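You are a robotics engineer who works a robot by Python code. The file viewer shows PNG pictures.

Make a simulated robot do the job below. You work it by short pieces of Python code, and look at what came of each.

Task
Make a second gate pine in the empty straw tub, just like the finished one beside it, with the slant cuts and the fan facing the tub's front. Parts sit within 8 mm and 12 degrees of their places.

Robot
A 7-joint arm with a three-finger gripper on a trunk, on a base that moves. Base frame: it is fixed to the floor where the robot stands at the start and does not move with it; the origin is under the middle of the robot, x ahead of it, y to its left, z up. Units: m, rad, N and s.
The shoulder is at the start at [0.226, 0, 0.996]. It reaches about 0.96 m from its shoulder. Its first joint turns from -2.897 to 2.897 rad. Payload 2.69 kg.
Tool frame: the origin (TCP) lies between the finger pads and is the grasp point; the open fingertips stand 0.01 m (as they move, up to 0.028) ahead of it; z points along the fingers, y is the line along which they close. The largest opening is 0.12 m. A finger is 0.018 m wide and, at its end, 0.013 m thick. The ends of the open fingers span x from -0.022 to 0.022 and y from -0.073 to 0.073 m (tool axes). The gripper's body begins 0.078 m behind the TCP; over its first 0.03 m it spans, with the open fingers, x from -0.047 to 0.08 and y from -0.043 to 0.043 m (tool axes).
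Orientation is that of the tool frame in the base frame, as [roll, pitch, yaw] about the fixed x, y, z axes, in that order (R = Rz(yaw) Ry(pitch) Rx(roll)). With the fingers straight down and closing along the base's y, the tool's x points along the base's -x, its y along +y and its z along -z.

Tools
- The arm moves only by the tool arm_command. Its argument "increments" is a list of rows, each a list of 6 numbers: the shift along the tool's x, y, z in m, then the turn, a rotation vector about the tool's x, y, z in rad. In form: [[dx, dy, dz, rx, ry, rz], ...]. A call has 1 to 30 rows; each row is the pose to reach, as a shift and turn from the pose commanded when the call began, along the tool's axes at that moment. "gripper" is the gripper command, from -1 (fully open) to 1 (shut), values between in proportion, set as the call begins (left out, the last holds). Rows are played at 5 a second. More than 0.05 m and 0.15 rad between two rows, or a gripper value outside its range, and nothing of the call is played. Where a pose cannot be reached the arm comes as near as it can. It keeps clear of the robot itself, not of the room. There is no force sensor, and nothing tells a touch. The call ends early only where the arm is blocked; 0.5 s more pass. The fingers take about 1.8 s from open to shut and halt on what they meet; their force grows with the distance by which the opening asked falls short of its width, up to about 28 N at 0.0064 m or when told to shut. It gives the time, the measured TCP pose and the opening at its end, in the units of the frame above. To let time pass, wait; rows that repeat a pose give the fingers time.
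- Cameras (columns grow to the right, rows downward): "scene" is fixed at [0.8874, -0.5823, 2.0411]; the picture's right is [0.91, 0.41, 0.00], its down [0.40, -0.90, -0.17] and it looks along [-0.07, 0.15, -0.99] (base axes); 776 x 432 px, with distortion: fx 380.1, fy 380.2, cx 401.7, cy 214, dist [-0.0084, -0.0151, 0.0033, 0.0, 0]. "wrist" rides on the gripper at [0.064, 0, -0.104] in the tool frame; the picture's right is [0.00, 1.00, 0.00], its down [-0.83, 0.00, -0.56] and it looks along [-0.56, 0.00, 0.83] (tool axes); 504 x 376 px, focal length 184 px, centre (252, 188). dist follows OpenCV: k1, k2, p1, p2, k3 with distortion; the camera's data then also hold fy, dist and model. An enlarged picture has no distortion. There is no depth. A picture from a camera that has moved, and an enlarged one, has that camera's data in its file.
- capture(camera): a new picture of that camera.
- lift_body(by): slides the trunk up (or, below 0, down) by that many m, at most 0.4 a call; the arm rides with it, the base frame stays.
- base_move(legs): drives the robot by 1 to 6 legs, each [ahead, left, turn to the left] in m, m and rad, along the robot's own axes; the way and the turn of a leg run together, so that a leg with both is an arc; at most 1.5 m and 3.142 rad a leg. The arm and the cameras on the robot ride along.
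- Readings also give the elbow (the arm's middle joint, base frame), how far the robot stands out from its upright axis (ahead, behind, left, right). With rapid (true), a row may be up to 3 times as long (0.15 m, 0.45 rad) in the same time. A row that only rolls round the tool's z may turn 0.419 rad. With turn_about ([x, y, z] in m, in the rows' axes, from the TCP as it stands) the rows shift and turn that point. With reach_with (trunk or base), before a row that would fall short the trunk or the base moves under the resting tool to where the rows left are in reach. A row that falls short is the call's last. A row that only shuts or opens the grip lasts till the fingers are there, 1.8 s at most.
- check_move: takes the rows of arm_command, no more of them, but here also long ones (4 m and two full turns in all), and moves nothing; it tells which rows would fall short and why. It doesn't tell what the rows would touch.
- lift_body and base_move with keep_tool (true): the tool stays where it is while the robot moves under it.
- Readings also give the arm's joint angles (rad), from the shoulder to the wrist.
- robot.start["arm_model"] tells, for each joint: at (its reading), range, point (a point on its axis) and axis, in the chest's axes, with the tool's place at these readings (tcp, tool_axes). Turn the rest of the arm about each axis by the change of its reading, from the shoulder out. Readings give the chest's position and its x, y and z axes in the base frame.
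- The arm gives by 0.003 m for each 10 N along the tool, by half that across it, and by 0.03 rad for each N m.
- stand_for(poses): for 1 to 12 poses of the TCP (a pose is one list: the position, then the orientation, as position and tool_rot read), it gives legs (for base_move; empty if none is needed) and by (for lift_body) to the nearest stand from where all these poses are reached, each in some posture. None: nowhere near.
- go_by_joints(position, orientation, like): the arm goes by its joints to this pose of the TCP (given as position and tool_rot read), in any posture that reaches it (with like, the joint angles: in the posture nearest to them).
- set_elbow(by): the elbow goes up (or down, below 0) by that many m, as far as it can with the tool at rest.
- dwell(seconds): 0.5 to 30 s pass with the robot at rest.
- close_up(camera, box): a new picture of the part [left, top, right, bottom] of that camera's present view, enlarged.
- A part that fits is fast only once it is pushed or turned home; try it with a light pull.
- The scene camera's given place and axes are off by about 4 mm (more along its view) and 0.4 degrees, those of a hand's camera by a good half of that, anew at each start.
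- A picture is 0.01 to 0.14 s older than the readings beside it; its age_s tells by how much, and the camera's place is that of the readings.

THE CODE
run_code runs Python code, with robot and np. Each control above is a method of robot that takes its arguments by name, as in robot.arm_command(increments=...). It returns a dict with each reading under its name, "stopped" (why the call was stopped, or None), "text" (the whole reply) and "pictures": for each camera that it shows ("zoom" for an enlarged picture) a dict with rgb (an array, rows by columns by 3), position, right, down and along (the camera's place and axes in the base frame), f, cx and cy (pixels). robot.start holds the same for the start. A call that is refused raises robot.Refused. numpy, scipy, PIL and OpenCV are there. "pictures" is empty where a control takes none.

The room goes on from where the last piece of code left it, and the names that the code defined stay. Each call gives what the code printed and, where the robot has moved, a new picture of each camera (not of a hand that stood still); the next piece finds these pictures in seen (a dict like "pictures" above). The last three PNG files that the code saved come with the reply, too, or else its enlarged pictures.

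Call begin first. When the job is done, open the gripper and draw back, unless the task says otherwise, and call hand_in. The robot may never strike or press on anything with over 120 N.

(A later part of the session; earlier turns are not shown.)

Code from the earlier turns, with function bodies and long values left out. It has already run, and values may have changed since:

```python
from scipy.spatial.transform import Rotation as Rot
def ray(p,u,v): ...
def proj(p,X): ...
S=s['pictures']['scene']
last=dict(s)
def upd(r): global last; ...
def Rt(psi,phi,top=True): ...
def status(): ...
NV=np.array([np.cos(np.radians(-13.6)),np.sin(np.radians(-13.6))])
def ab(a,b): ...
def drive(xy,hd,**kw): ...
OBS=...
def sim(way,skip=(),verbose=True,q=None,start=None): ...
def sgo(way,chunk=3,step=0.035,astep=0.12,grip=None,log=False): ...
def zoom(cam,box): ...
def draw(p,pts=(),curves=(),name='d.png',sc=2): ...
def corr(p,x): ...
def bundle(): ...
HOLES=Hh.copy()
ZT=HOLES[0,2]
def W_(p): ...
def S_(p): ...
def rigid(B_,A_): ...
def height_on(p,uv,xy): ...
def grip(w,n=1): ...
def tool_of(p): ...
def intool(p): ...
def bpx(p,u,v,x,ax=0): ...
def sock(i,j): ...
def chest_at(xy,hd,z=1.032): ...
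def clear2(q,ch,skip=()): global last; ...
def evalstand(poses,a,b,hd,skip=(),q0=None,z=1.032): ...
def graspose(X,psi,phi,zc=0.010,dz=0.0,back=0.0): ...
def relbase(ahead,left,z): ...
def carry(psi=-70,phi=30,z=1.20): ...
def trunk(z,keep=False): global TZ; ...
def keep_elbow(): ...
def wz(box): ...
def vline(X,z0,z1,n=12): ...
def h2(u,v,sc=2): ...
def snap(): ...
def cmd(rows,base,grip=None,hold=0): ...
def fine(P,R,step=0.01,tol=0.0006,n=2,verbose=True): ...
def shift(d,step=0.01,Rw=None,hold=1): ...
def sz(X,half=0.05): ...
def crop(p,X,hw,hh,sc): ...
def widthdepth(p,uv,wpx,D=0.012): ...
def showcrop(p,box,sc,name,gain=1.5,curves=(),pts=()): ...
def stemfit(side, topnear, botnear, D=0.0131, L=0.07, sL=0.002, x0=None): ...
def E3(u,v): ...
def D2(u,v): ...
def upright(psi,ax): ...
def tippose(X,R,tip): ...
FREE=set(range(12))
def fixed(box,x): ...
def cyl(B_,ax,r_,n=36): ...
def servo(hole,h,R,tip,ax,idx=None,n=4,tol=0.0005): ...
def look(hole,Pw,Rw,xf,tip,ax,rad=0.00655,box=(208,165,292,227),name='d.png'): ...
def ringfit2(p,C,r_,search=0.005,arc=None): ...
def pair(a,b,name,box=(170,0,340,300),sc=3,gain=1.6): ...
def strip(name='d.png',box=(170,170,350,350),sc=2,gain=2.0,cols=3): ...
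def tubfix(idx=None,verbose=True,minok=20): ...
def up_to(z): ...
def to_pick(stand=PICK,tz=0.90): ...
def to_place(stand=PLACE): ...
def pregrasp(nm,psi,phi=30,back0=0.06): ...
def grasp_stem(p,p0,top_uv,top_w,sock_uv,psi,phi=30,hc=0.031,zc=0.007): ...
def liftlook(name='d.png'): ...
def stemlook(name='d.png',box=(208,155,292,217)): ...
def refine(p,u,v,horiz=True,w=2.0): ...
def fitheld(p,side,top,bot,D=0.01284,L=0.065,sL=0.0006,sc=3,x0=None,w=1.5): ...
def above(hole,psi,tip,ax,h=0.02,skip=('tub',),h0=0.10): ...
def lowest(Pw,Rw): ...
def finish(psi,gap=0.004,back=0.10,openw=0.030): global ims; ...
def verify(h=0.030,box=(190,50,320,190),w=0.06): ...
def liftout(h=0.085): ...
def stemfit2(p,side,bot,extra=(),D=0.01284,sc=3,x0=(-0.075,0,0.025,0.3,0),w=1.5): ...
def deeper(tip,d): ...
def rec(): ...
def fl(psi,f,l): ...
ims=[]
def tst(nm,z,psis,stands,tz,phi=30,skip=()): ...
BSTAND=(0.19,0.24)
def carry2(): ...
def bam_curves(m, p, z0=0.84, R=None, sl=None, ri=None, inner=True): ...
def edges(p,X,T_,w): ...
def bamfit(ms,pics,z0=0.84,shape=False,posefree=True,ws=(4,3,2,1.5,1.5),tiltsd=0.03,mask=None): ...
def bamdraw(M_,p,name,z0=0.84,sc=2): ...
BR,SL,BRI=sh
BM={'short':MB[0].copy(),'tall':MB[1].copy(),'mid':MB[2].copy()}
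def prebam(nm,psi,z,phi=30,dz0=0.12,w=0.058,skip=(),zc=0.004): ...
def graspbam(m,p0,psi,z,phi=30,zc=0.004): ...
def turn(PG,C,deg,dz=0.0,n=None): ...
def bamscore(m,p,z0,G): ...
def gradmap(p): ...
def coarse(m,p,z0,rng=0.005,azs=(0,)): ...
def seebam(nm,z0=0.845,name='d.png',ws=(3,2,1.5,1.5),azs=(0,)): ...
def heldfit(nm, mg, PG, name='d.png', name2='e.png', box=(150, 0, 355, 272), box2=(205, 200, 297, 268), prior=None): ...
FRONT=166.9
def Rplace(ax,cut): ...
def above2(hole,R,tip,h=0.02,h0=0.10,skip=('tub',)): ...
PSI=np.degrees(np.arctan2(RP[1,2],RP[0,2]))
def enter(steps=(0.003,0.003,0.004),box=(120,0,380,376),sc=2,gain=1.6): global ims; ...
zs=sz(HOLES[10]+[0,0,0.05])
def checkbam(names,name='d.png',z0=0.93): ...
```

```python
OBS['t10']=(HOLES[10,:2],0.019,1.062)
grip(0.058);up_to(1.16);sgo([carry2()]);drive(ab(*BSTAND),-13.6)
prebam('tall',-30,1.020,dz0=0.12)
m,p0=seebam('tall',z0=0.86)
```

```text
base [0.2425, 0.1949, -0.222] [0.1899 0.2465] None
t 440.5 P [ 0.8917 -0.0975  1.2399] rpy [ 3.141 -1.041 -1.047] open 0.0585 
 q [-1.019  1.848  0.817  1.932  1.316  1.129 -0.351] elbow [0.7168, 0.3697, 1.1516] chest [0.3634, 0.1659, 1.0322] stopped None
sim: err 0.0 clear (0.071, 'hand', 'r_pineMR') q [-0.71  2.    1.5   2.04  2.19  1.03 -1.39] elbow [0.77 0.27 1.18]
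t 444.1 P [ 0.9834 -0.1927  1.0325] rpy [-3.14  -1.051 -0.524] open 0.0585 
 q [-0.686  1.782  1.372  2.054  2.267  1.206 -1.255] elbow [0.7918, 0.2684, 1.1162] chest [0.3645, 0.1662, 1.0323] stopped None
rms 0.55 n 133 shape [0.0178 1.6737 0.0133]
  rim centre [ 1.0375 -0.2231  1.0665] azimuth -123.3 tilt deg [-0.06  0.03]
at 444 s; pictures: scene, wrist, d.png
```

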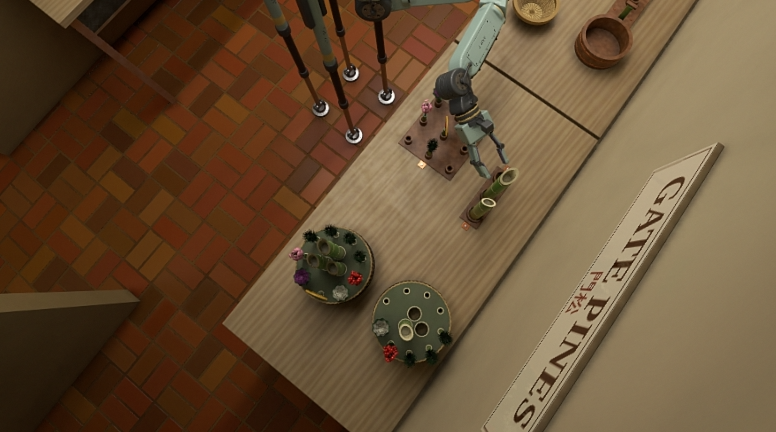

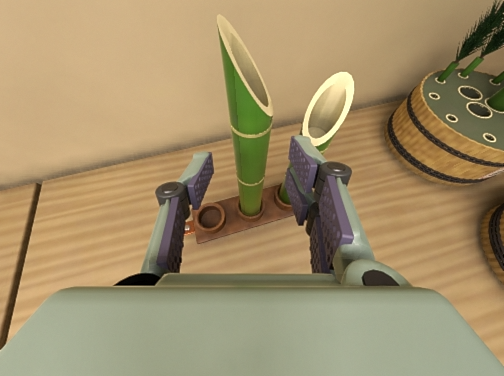

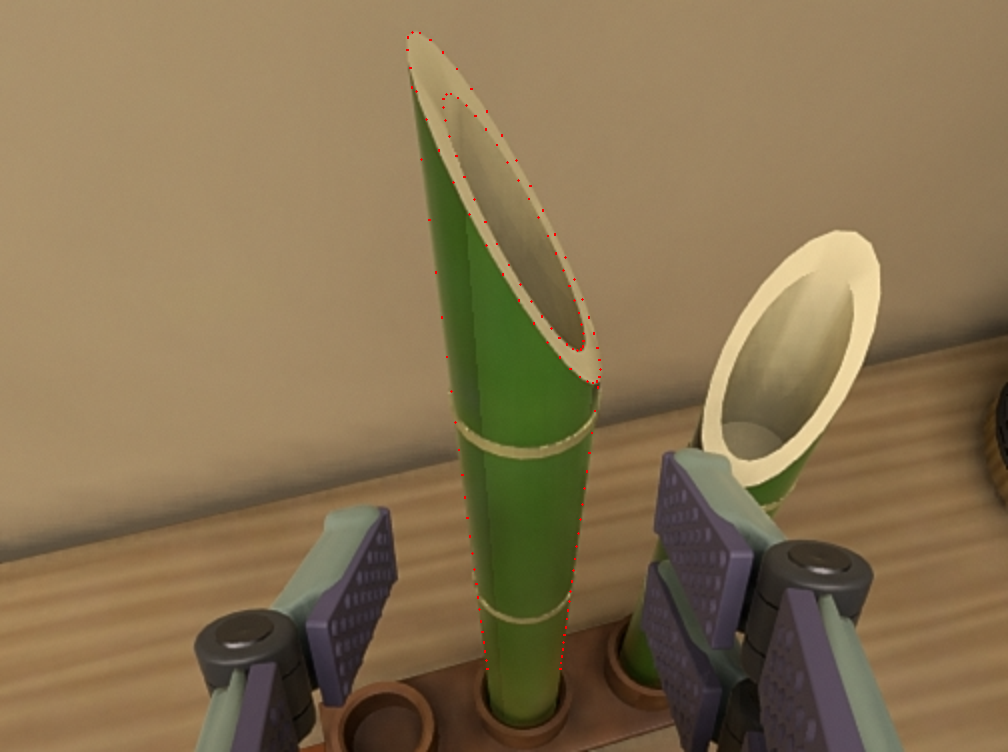

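```python
PG=graspbam(m,p0,-30,1.019);mg=m.copy()
shift([0,0,0.02],step=0.007);shift([0,0,0.04],step=0.015);print(last['opening'])
TIP,AX,CUT,xh=heldfit('tall',mg,PG,box2=(208,205,292,267))
```

```text
opening 0.0351
0.0351
change mm [-1.1  0.9  2.2] deg [-0.04  0.1   0.23] L 0.2545 tip [-0.1779  0.0008  0.1055] rms 0.63
at 450 s; pictures: scene, wrist, d.png, e.png
```

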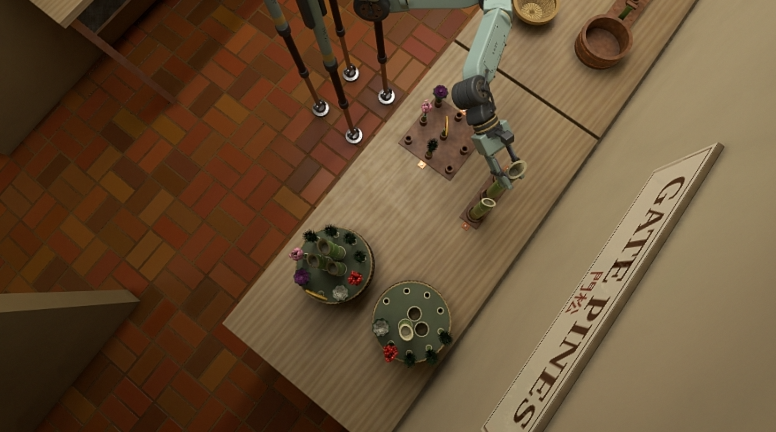

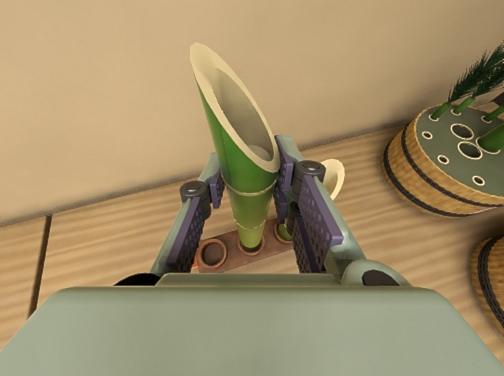

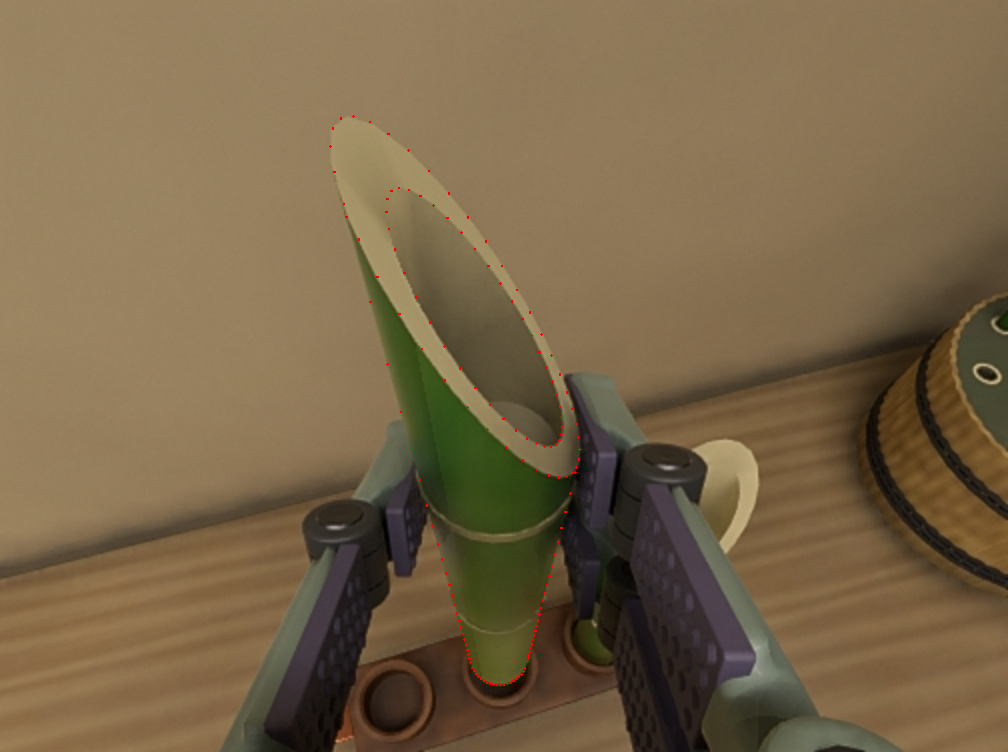

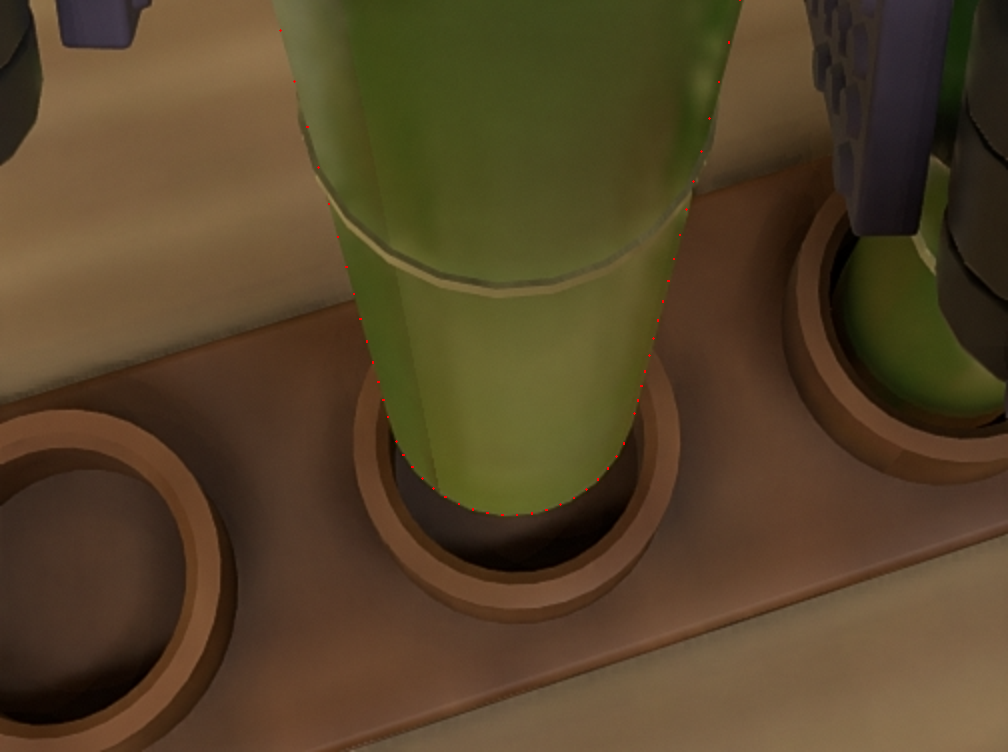

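```python
OBS.pop('rb_tall');hole=11
RP=Rplace(AX,CUT);PSI=np.degrees(np.arctan2(RP[1,2],RP[0,2]));print('psi',PSI)
wayT=[tippose([0.96,-0.53,ZT+0.10],RP,TIP),tippose([0.995,-0.60,ZT+0.035],RP,TIP),tippose(HOLES[11]+[0,0,0.025],RP,TIP),tippose(HOLES[11]+[0,0,-0.033],RP,TIP)]
for st in [(0.22,-0.22),(0.26,-0.22),(0.26,-0.28)]:
    print(st)
    for o in evalstand(wayT,*st,-13.6,skip=('tub',)): print('   ',o)
sim([(tool_of(snap())[0]+[0,0,0.2],None),carry(z=1.29)])
```

```text
psi -99.65171836535124
(0.22, -0.22)
    (np.float64(0.0), np.float64(0.47), (0.139, 'upper', 'r_pineMR'), array([-0.69,  1.96,  1.31,  0.86,  0.46,  1.54,  1.04]))
    (np.float64(0.0), np.float64(0.59), (np.float64(0.089), 'hand', 'wall'), array([-0.52,  1.98,  1.65,  0.76,  0.25,  1.42,  1.2 ]))
    (np.float64(0.0), np.float64(0.53), (np.float64(0.064), 'hand', 'wall'), array([-0.28,  1.99,  1.84,  0.57,  0.15,  1.38,  1.21]))
    (np.float64(0.0), np.float64(0.6), (0.059, 'hand', 't3'), array([-0.35,  1.99,  1.97,  0.76,  0.01,  1.24,  1.32]))
(0.26, -0.22)
    (np.float64(0.0), np.float64(0.57), (0.134, 'upper', 'r_pineMR'), array([-0.85,  1.96,  1.27,  1.11,  0.42,  1.44,  0.98]))
    (np.float64(0.0), np.float64(0.71), (np.float64(0.089), 'hand', 'wall'), array([-0.7 ,  1.99,  1.55,  1.06,  0.28,  1.29,  1.13]))
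    (np.float64(0.0), np.float64(0.79), (np.float64(0.064), 'hand', 'wall'), array([-0.49,  2.  ,  1.64,  0.95,  0.27,  1.22,  1.11]))
    (np.float64(0.0), np.float64(0.79), (0.059, 'hand', 't3'), array([-0.53,  1.99,  1.77,  1.07,  0.16,  1.1 ,  1.23]))
(0.26, -0.28)
    (np.float64(0.0), np.float64(0.45), (np.float64(0.14), 'hand', 'wall'), array([-0.89,  1.96,  1.29,  1.01,  0.39,  1.56,  1.06]))
    (np.float64(0.0), np.float64(0.61), (np.float64(0.089), 'hand', 'wall'), array([-0.75,  1.99,  1.57,  0.99,  0.24,  1.4 ,  1.2 ]))
    (np.float64(0.0), np.float64(0.71), (np.float64(0.064), 'hand', 'wall'), array([-0.58,  2.  ,  1.65,  0.93,  0.23,  1.3 ,  1.17]))
    (np.float64(0.0), np.float64(0.79), (0.059, 'hand', 't3'), array([-0.62,  1.99,  1.78,  1.05,  0.12,  1.19,  1.29]))
sim: err 0.0 clear (0.131, 'hand', 'rb_mid') q [-0.85  1.99  0.98  1.47  1.02  1.11  0.11] elbow [0.74 0.31 1.2 ]
at 450 s; pictures: none, as the robot has not moved
```

```python
up_to(1.29);sgo([carry(z=1.29)]);drive(ab(0.25,-0.22),-13.6)
q,e,w=sim(wayT[:3],skip=('tub',));assert e<0.002 and w[0]>0.005
sgo(wayT[:3],step=0.025);status()
Pw,Rw,xf=servo(hole,0.012,RP,TIP,AX,n=1,idx=[11,9,2])
Pw,Rw,xf=servo(hole,0.004,RP,TIP,AX,tol=0.0006,idx=[11,9])
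look(hole,Pw,Rw,xf,TIP,AX,BR,box=(208,210,292,272))
```

```text
base [0.1967, -0.2568, -0.227] [ 0.2516 -0.2033] None
t 461.6 P [ 0.917  -0.579   1.2881] rpy [ 3.138 -1.049 -1.223] open 0.0351 
 q [-0.719  1.831  0.798  1.48   1.276  1.292  0.014] elbow [0.7233, -0.1644, 1.1477] chest [0.3169, -0.283, 1.0308] stopped None
sim: err 0.0 clear (np.float64(0.064), 'hand', 'wall') q [-0.39  2.    1.68  0.85  0.26  1.23  1.12] elbow [ 0.74 -0.28  1.18]
t 469.6 P [ 0.9992 -0.6868  1.1444] rpy [-3.135 -1.048 -1.747] open 0.0351 
 q [-0.394  1.946  1.56   0.85   0.396  1.25   1.058] elbow [0.7495, -0.2846, 1.1625] chest [0.3172, -0.2832, 1.0296] stopped None
rings [(11, 39, 19.59), (9, 72, 19.59)] corr [ 1.  -1.3  0.5] res 0.3  tip err mm [-2.  -3.3 15.4] axis [0.0019 0.0065 1.    ]
rings [(11, 24, 19.58), (9, 72, 19.54)] corr [ 0.7 -1.5 -0. ] res 0.3  tip err mm [-1.2  0.9 -0.7] axis [0.002  0.0049 1.    ]
rings [(11, 24, 19.6), (9, 72, 19.54)] corr [ 0.7 -1.5 -0. ] res 0.4  tip err mm [-1.2  0.9  7.3] axis [0.002  0.0049 1.    ]
rings [(11, 24, 19.6), (9, 72, 19.58)] corr [ 1.3 -0.5 -0.1] res 0.4  tip err mm [-0.1 -0.1 -1.4] axis [0.0009 0.0074 1.    ]
at 471 s; pictures: scene, wrist, d.png
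```

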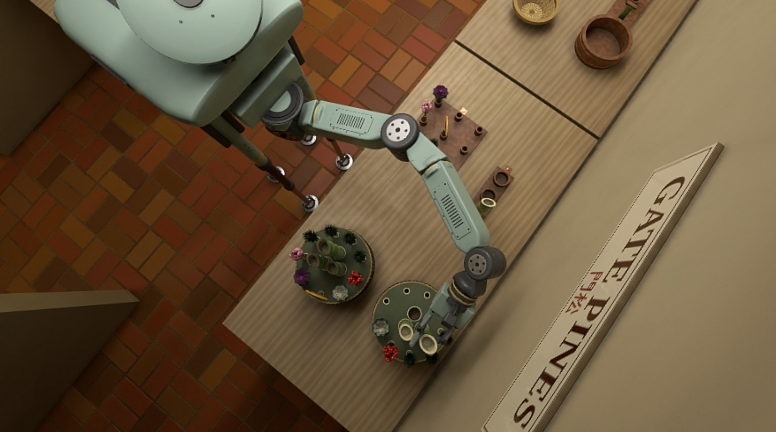

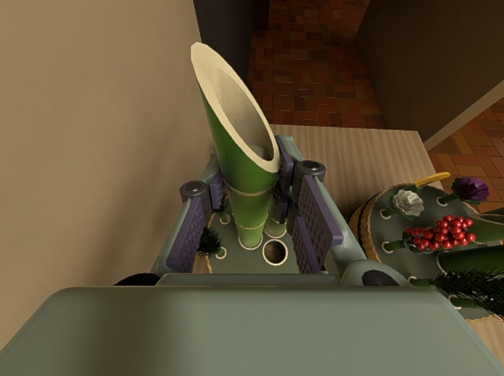

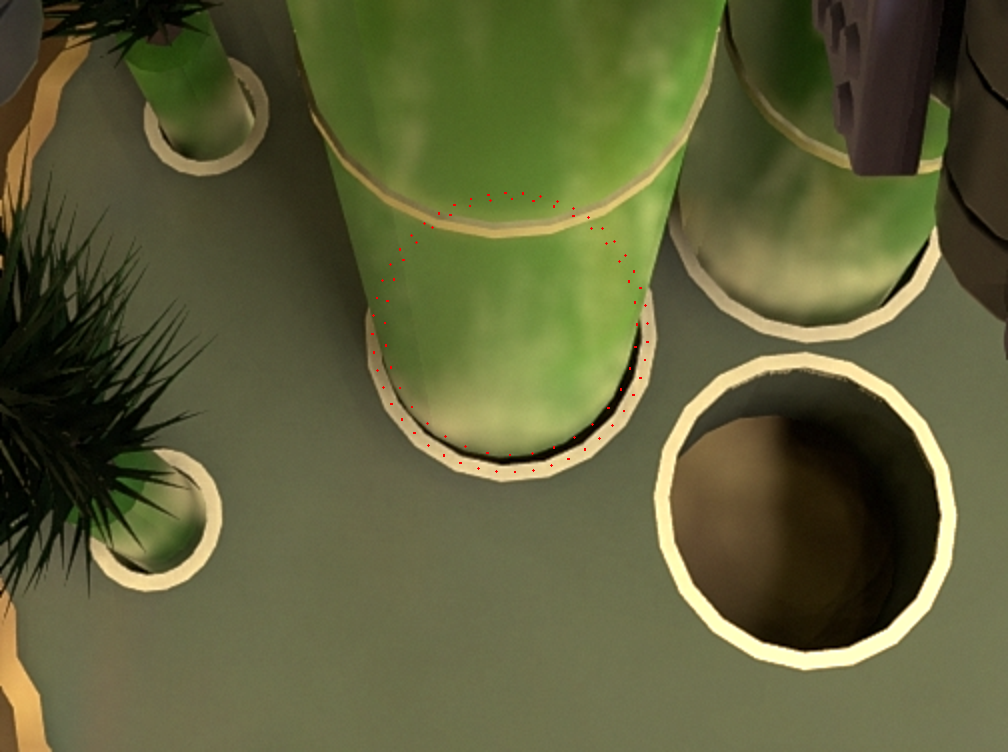

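```python
RBOX=[208,205,292,267]
ims=[];shift(fl(PSI,0,-0.0005)+[0,0,-0.002],step=0.003);rec()
for d in (0.003,0.004): shift([0,0,-d],step=0.003);rec()
strip(box=(130,0,380,340),gain=1.3)
```

```text
tip-hole [0.6 0.1 2.4] open 0.0351
tip-hole [ 1.1 -0.1 -2.8] open 0.0351
tip-hole [-0.2  1.8 -4.2] open 0.0351
at 473 s; pictures: scene, wrist, d.png
```

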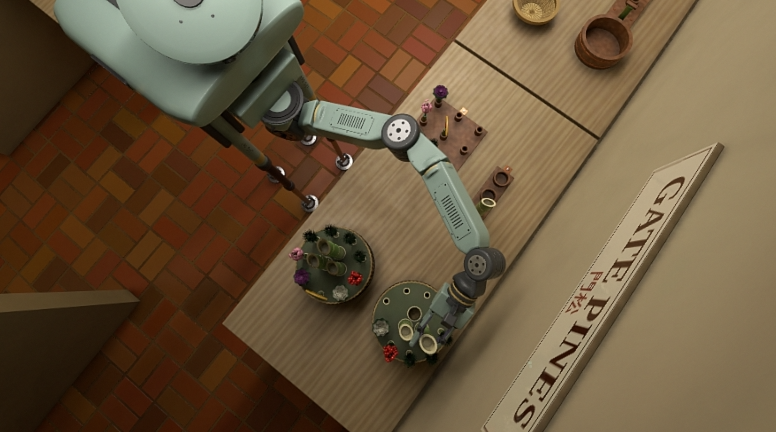

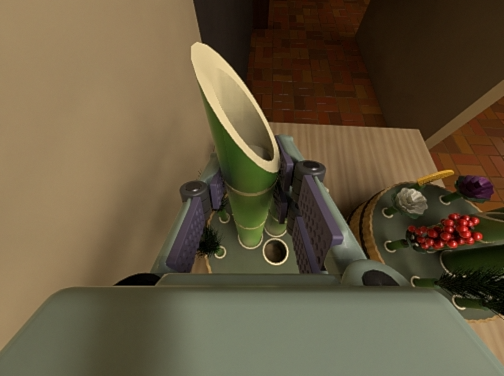

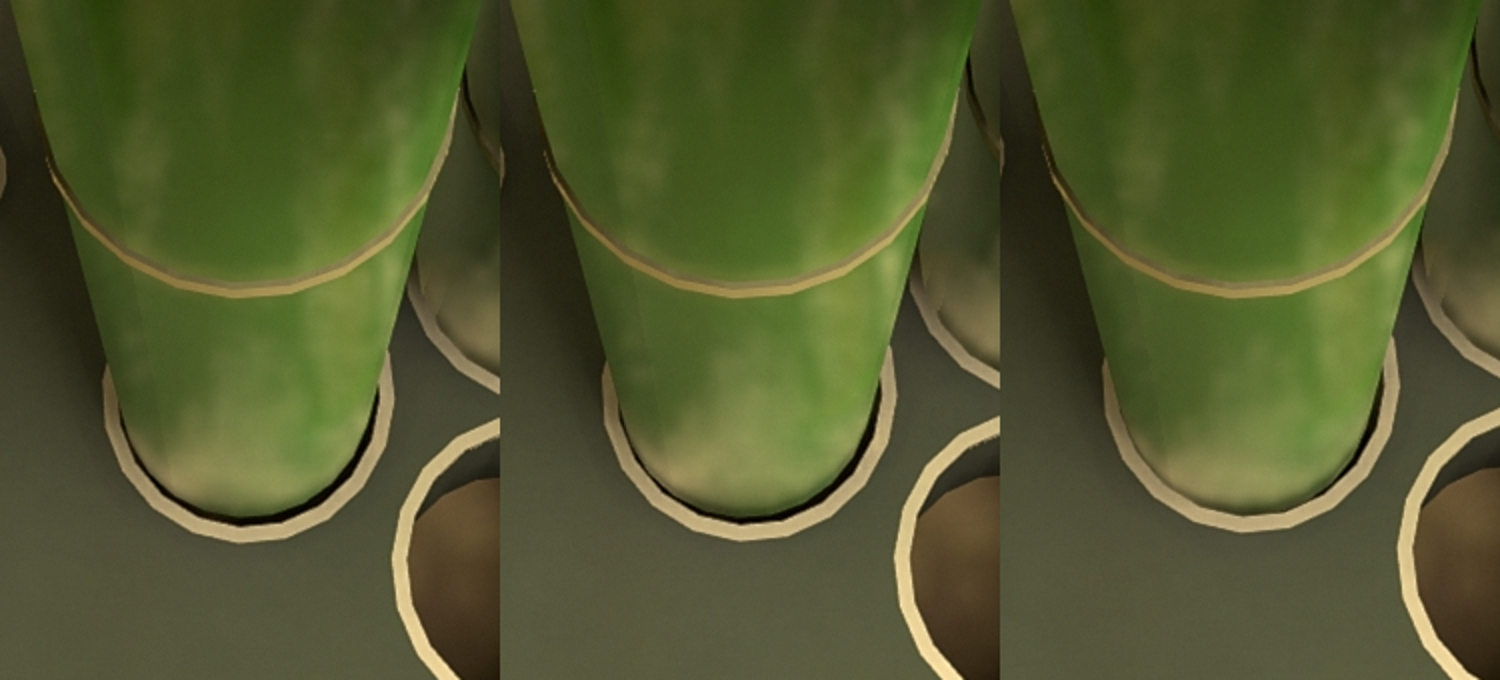

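```python
RBOX=[195,170,310,262];ims=[];shift(fl(PSI,0.0004,-0.0004)+[0,0,-0.005],step=0.003);rec()
for d in (0.005,0.006): shift([0,0,-d],step=0.003);rec()
strip(box=(110,0,400,376),gain=1.3,sc=1)
```

```text
tip-hole [-0.1  0.2 -8.7] open 0.0351
tip-hole [  1.2   1.8 -14.4] open 0.0351
tip-hole [  0.2   1.2 -21.8] open 0.0351
at 475 s; pictures: scene, wrist, d.png
```

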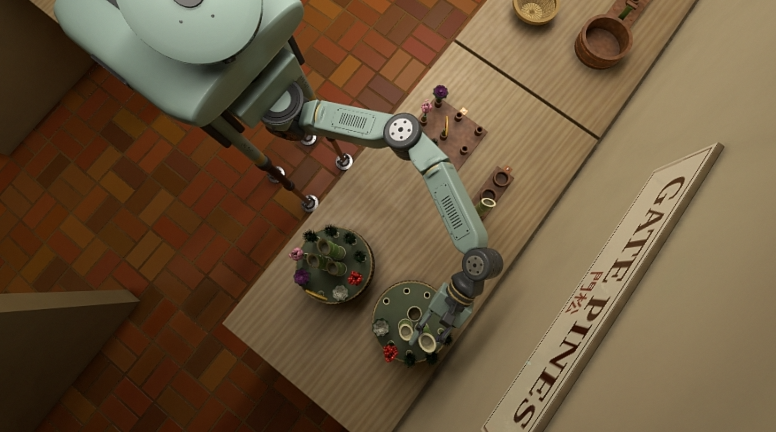

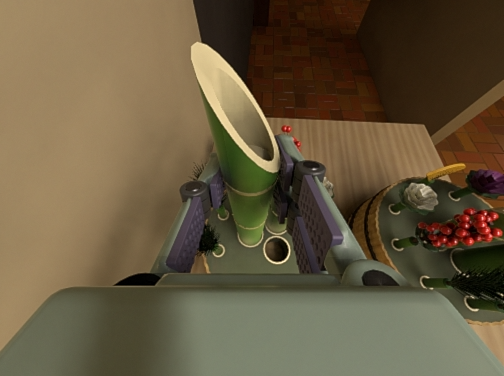

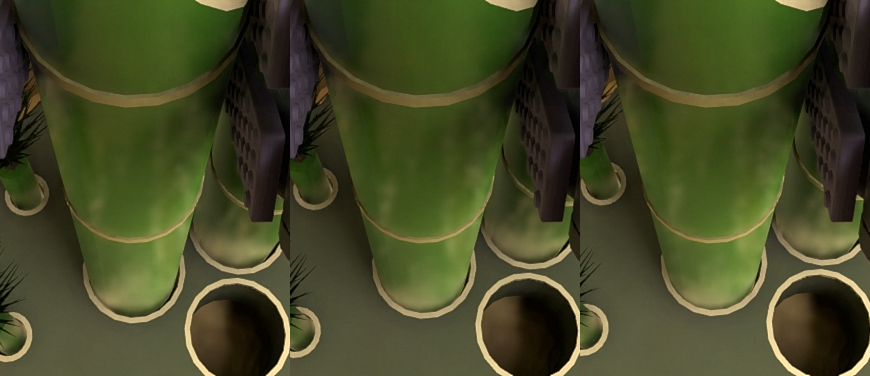

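```python
shift([0,0,-0.007],step=0.003);ims=[];rec();grip(0.040);grip(0.047);upd(robot.dwell(seconds=0.5))
shift(fl(PSI,-0.045,0)+[0,0,0.015],step=0.012);shift(fl(PSI,-0.05,-0.01)+[0,0,0.04],step=0.02);FREE.discard(11)
BM['tall']=np.array([*HOLES[11,:2],1.131,np.radians(FRONT),0,0])
grip(0.08);M_=checkbam(['short','tall']);print(HOLES[10:12])
```

```text
tip-hole [  1.2   1.4 -28.6] open 0.0351
rings [(0, 72, 8.17), (1, 72, 8.18), (2, 72, 8.18), (9, 72, 19.59)] corr [ 0.3  0.6 -0.5] res 0.5
rms 0.7 n 255 shape [0.0178 1.6737 0.0133]
  rim centre [ 0.9532 -0.7032  1.0265] azimuth 164.9 tilt deg [ 0.47 -0.32]
  rim centre [ 1.     -0.6872  1.1312] azimuth 166.1 tilt deg [0.05 0.16]
[[ 0.9536 -0.6993  0.9111]
 [ 0.9995 -0.688   0.9111]]
at 482 s; pictures: scene, wrist, d.png
```

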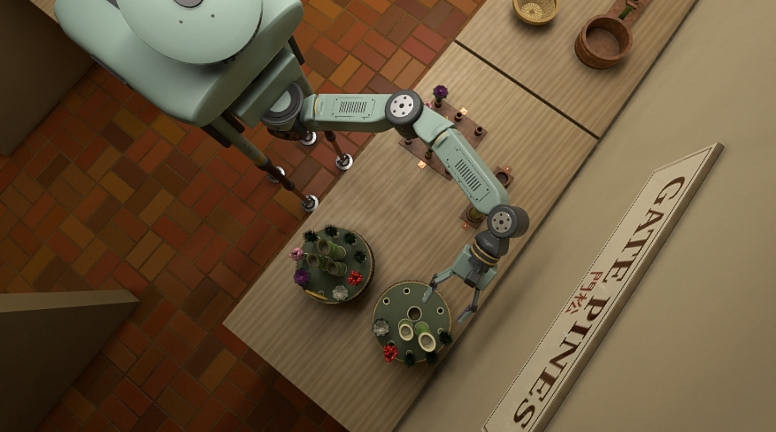

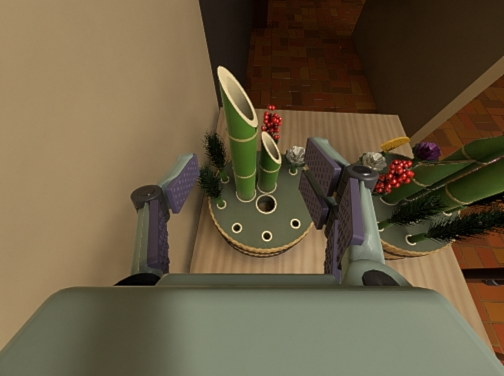

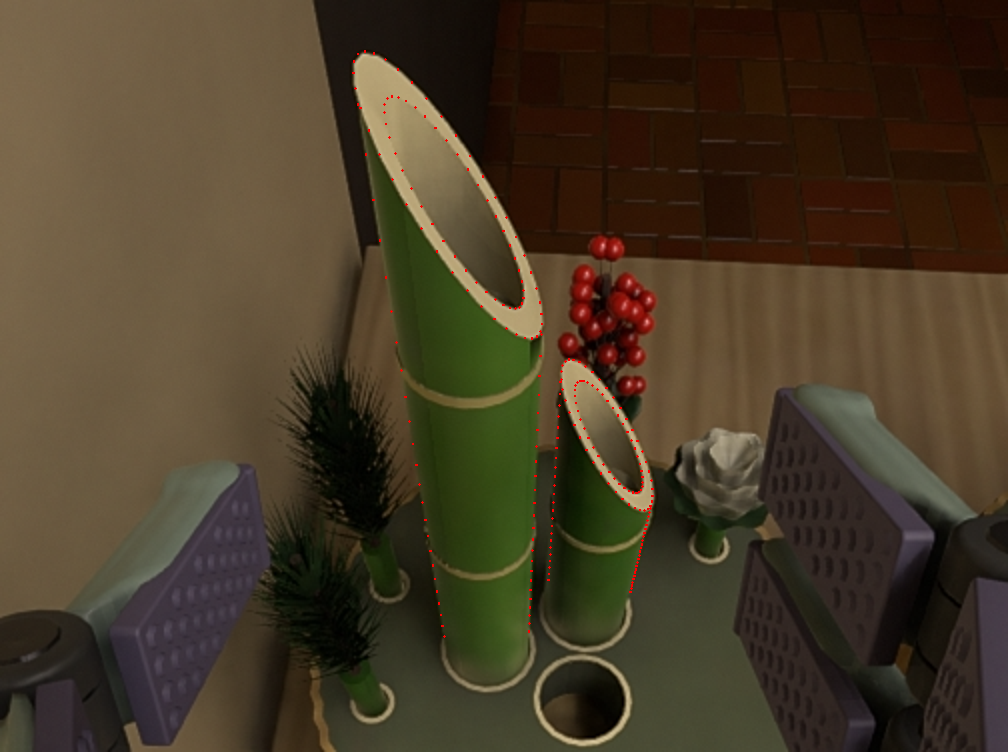

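```python
OBS['t11']=(HOLES[11,:2],0.019,1.162)
for uv in [(655,178),(715,145),(490,425)]:
    o,d=ray(S,*uv);t_=(1.25-o[:2]@NV)/(d[:2]@NV);print('sign',o+t_*d)
grip(0.058)
way=[(np.array([0.96,-0.50,1.2]),Rt(-85,30)),(relbase(0.72,-0.10,1.22),Rt(-85,25))]
q,e,w=sim(way);assert e<0.002 and w[0]>0.01
sgo(way);drive(ab(0.25,0.2),-13.6)
trunk(1.0,True)
prebam('mid',-121.3,0.964,phi=22,dz0=0.16,zc=0.008)
m,p0=seebam('mid',z0=0.85)
```

```text
sign [ 1.2304 -0.2303  1.3812]
sign [ 1.236  -0.207   1.5034]
sign [ 1.1089 -0.7323  1.39  ]
sim: err 0.0 clear (np.float64(0.111), 'hand', 'wall') q [-1.19  2.    1.16  1.7   0.4   0.94  0.71] elbow [ 0.62 -0.06  1.19]
base [0.2832, 0.1339, -0.215] [0.2438 0.1967] None
t 488.9 P [ 0.9696 -0.1205  1.2205] rpy [ 3.139 -1.137 -1.473] open 0.0581 
 q [-1.148  1.902  1.093  1.695  0.55   0.988  0.606] elbow [0.726, 0.3378, 1.1656] chest [0.4055, 0.1058, 1.0331] stopped None
sim: err 0.0 clear (np.float64(0.036), 'fore', 'wall') q [-0.32  1.99  2.34  0.88 -0.44  1.52  1.8 ] elbow [0.84 0.09 1.13]
t 497.3 P [ 1.0543 -0.243   0.9799] rpy [-3.131 -1.183 -2.129] open 0.0581 
 q [-0.387  1.906  2.077  0.874 -0.206  1.496  1.696] elbow [0.8493, 0.1128, 1.0981] chest [0.4053, 0.1038, 0.997] stopped None
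rms 0.64 n 130 shape [0.0178 1.6737 0.0133]
  rim centre [ 1.02   -0.296   1.0164] azimuth 116.6 tilt deg [-0.01  0.05]
at 497 s; pictures: scene, wrist, d.png
```

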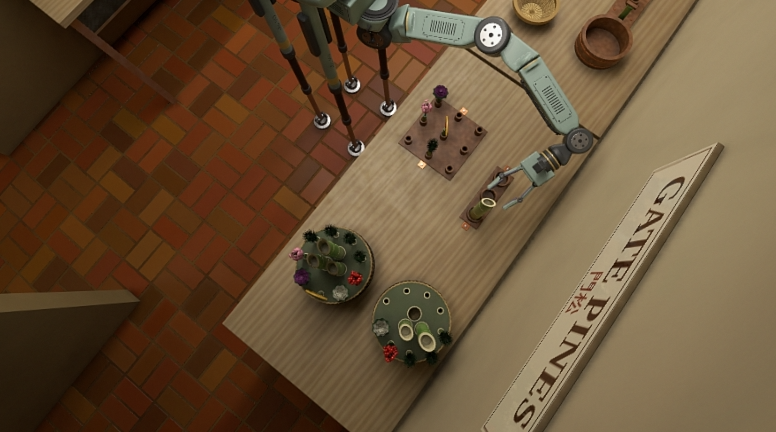

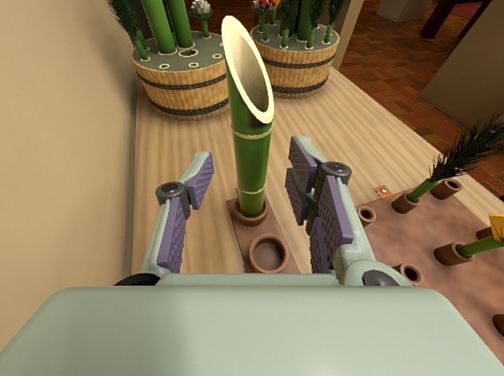

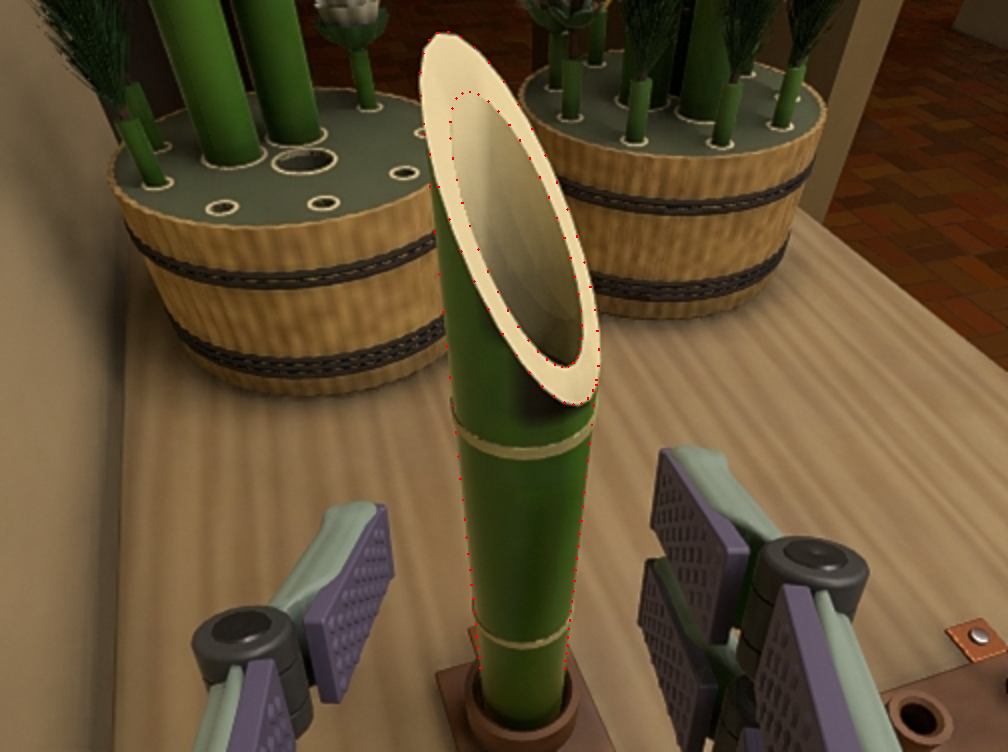

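```python
PG=graspbam(m,p0,-121.3,0.965,phi=22,zc=0.008);mg=m.copy()
shift([0,0,0.02],step=0.007);shift([0,0,0.04],step=0.015);print(last['opening'])
TIP,AX,CUT,xh=heldfit('mid',mg,PG,box2=(205,210,297,272))
print('axis crosses x=0 at z',(TIP+AX*(-TIP[0]/AX[0])))
g_=intool(zoom('wrist',[210,110,295,210]));print(bpx(g_,*h2(315,315),0.009),bpx(g_,*h2(673,190),0.022))
```

```text
opening 0.0353
0.0353
change mm [0.9 1.5 0.2] deg [ 0.07 -0.25 -0.3 ] L 0.203 tip [-0.1415 -0.0003  0.0618] rms 0.75
axis crosses x=0 at z [ 0.     -0.0001  0.0057]
[ 0.009  -0.0174  0.0241] [0.022  0.0178 0.0241]
at 504 s; pictures: scene, wrist, d.png, e.png
```

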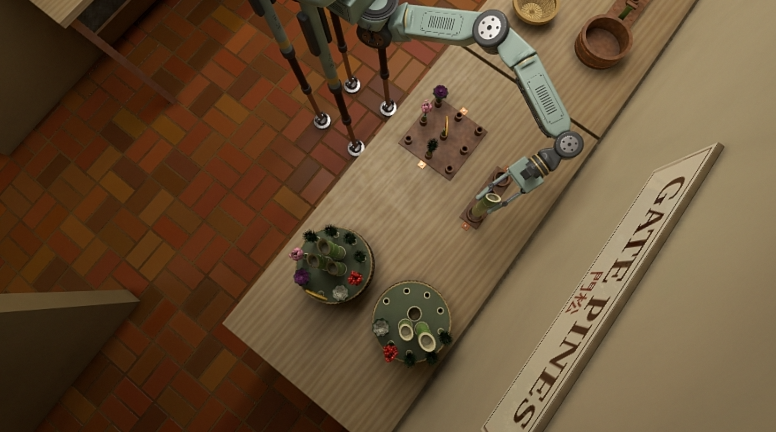

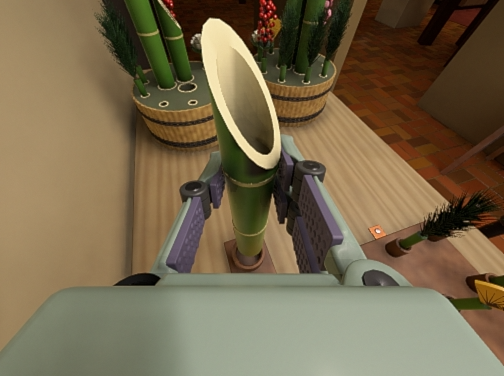

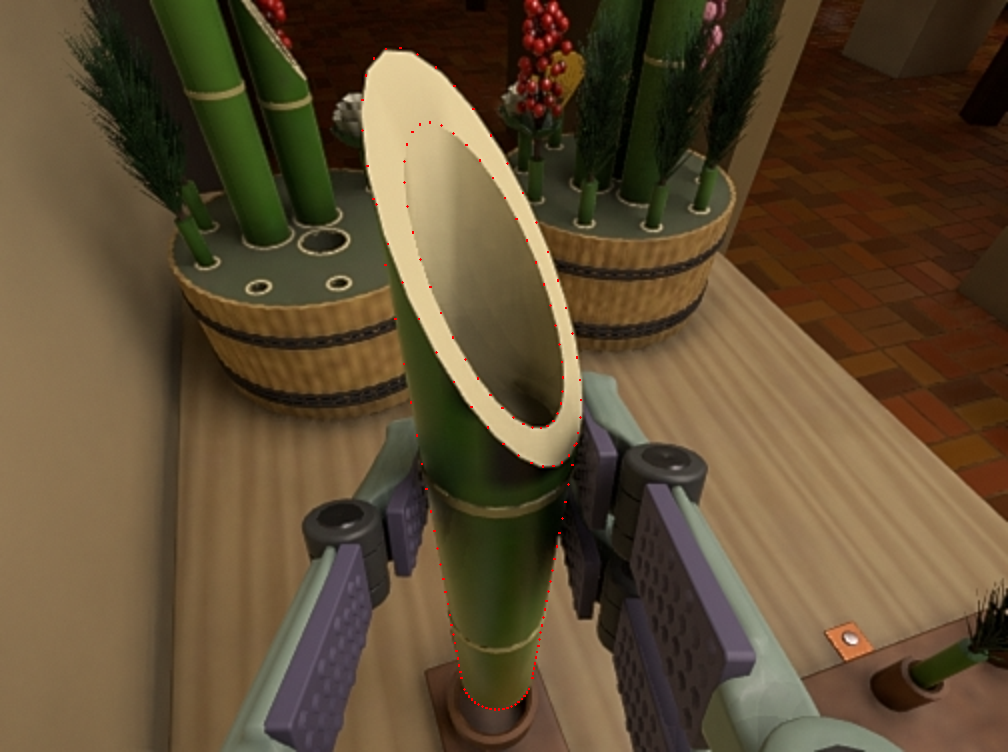

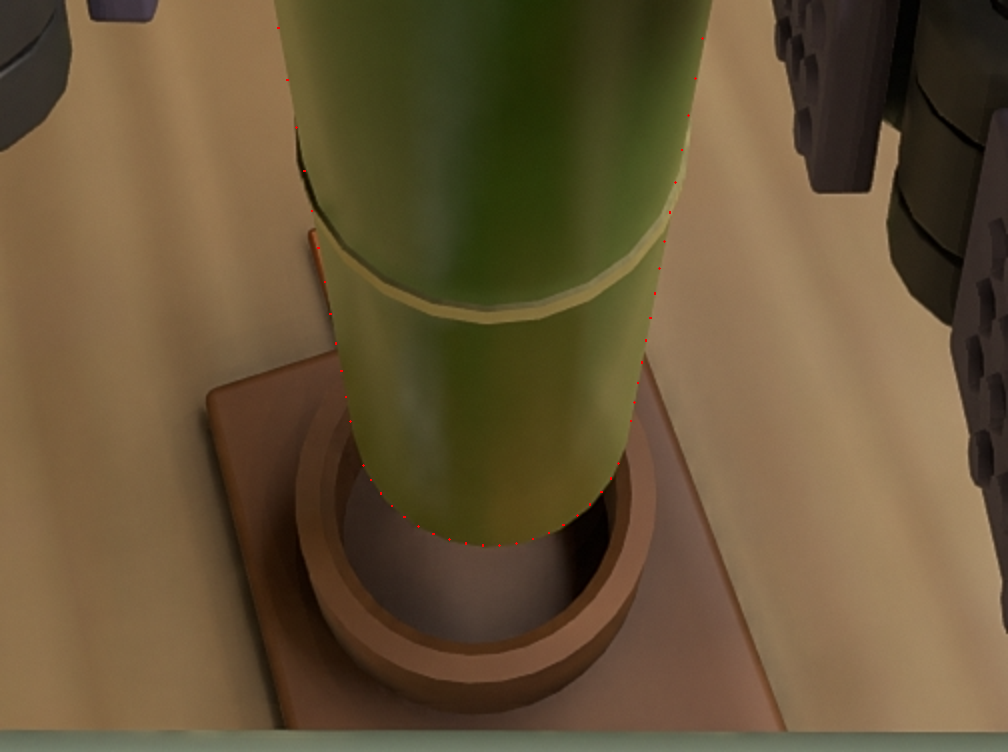

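```python
OBS.pop('rb_mid');hole=9
RP=Rot.from_euler('z',np.radians(2.0)).as_matrix()@Rplace(AX,CUT);PSI=np.degrees(np.arctan2(RP[1,2],RP[0,2]));print('psi',PSI)
Ph,_=tippose(HOLES[9]+[0,0,-0.035],RP,TIP)
pts=np.array([Ph+RP@[x_,y_,0.024] for x_ in(-0.009,0.009) for y_ in np.linspace(-0.018,-0.034,9)])
print('clearance to tall',(np.linalg.norm(pts[:,:2]-HOLES[11,:2],axis=1).min()-BR).round(4))
up_to(1.12)
way=[(np.array([0.99,-0.25,1.22]),Rt(-90,24)),(relbase(0.72,-0.10,1.24),Rt(-75,24))]
q,e,w=sim(way);assert e<0.002 and w[0]>0.01
sgo(way);trunk(1.032,True);drive(ab(0.24,-0.22),-13.6)
wayM=[tippose(HOLES[9]+fl(PSI,-0.06,0)+[0,0,0.06],RP,TIP),tippose(HOLES[9]+fl(PSI,-0.03,0)+[0,0,0.025],RP,TIP),tippose(HOLES[9]+fl(PSI,-0.006,0)+[0,0,0.018],RP,TIP)]
q,e,w=sim(wayM,skip=('tub',));assert e<0.002 and w[0]>0.005
sgo(wayM[:2]);sgo(wayM[2:],step=0.01);status()
Pw,Rw,xf=tubfix([9,0,1]);print(Pw+Rw@TIP-HOLES[9])
look(hole,Pw,Rw,xf,TIP,AX,BR,box=(200,200,300,275))
```

```text
psi -69.07299988237055
clearance to tall 0.0033
sim: err 0.0 clear (np.float64(0.095), 'fore', 'wall') q [-1.21  2.    1.01  1.7   0.62  0.92  0.39] elbow [0.7  0.33 1.17]
base [0.1778, -0.2733, -0.232] [ 0.2371 -0.2238] None
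t 513.4 P [ 0.8563 -0.5352  1.2362] rpy [ 3.127 -1.156 -1.316] open 0.0353 
 q [-1.223  1.941  1.031  1.791  0.667  0.873  0.382] elbow [0.6105, -0.0671, 1.176] chest [0.3043, -0.3035, 1.0286] stopped None
sim: err 0.0 clear (0.082, 'cam', 't11') q [-0.93  2.    1.56  1.76  0.72  0.35  0.45] elbow [ 0.68 -0.14  1.18]
t 517.0 P [ 0.9602 -0.6473  1.0858] rpy [ 3.136 -1.199 -1.197] open 0.0353 
 q [-0.92   1.913  1.485  1.756  0.941  0.407  0.298] elbow [0.683, -0.1393, 1.1558] chest [0.3042, -0.3038, 1.0286] stopped None
rings [(9, 37, 19.58)] corr [ 0.7 -0.5  0.2] res 0.0[-0.0006  0.003   0.0208]
at 517 s; pictures: scene, wrist, d.png
```

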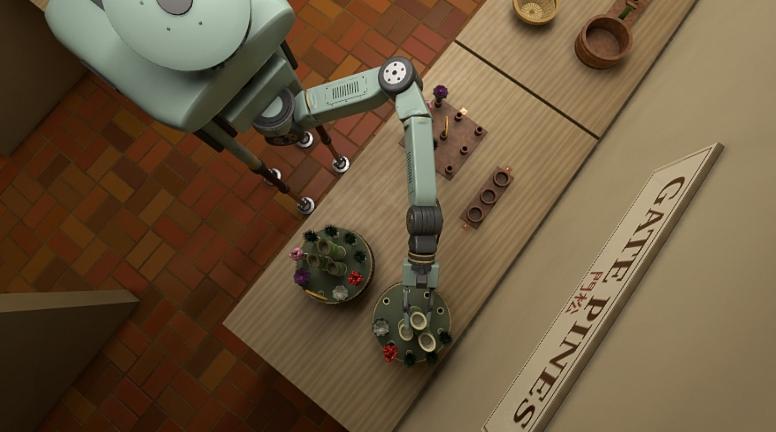

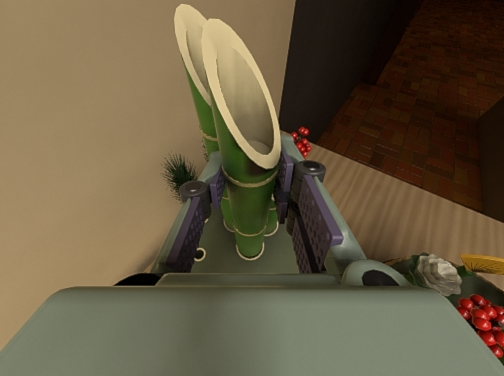

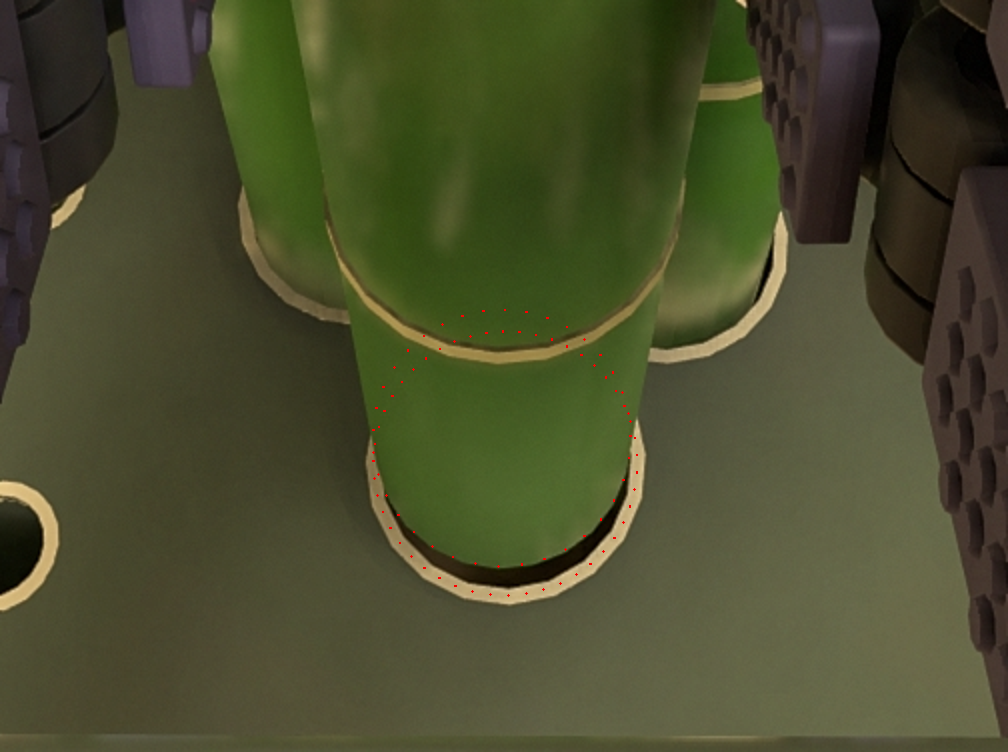

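```python
Pw,Rw,xf=servo(hole,0.012,RP,TIP,AX,n=1)
Pw,Rw,xf=servo(hole,0.004,RP,TIP,AX,tol=0.0006)
look(hole,Pw,Rw,xf,TIP,AX,BR,box=(208,210,292,272))
```

```text
rings [(9, 37, 19.58)] corr [ 0.7 -0.5  0.2] res 0.0  tip err mm [-0.6  3.   8.8] axis [-0.0027  0.0058  1.    ]
rings [(9, 31, 19.6)] corr [ 0.1 -0.9  0.4] res 0.2  tip err mm [0.3 1.9 0.2] axis [-0.0022  0.005   1.    ]
rings [(9, 31, 19.6)] corr [ 0.1 -0.9  0.4] res 0.2  tip err mm [0.3 1.9 8.2] axis [-0.0022  0.005   1.    ]
Traceback (most recent call last):
  File "code100", line 3, in <module>
    Pw,Rw,xf=servo(hole,0.004,RP,TIP,AX,tol=0.0006)
             ~~~~~^^^^^^^^^^^^^^^^^^^^^^^^^^^^^^^^^
  File "code45", line 22, in servo
    Pw,Rw,xf=tubfix([hole] if idx is None else idx);e=Pw+Rw@tip-HOLES[hole]-[0,0,h]
             ~~~~~~^^^^^^^^^^^^^^^^^^^^^^^^^^^^^^^^
  File "code53", line 14, in tubfix
    if not ii: raise RuntimeError('no ring seen')
               ^^^^^^^^^^^^^^^^^^^^^^^^^^^^^^^^^^
RuntimeError: no ring seen
at 519 s; pictures: scene, wrist, 864_zoom.png, 866_zoom.png, 869_zoom.png
```

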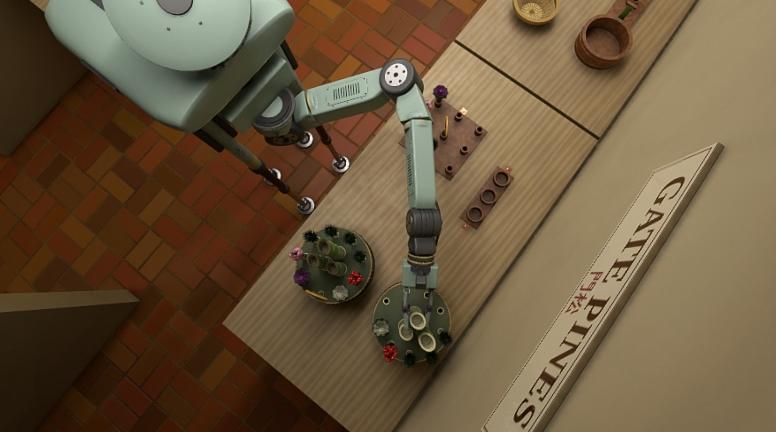

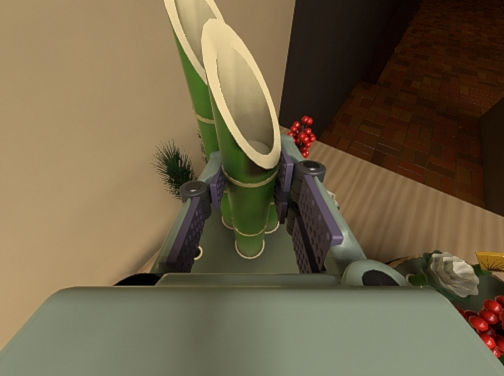

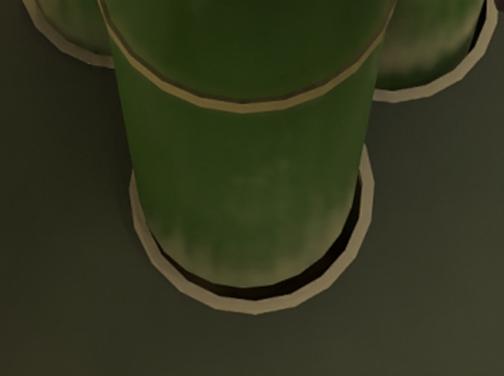

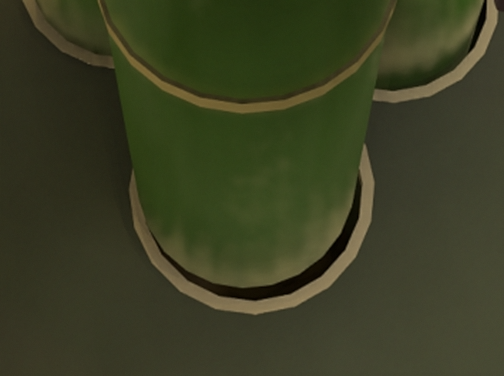

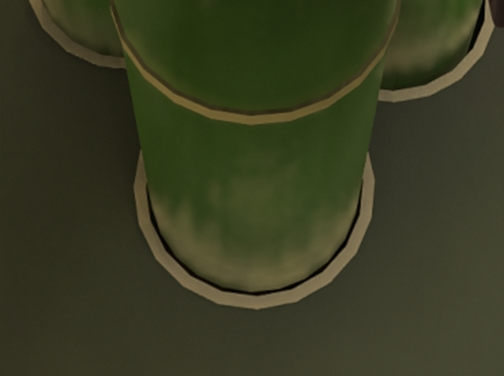

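```python
try:
    Pw,Rw,xf=tubfix([9,2],minok=12);print(Pw+Rw@TIP-HOLES[9])
except Exception as ex: print(ex)
RBOX=[208,210,292,272];ims=[];rec();strip(box=(130,100,380,340),cols=1,sc=4,gain=2)
```

```text
rings [(9, 23, 19.62), (2, 31, 8.18)] corr [ 0.  -0.5  0.3] res 0.5[-0.0005  0.0011  0.0049]
tip-hole [-0.7  1.7  4.8] open 0.0353
at 519 s; pictures: d.png
```

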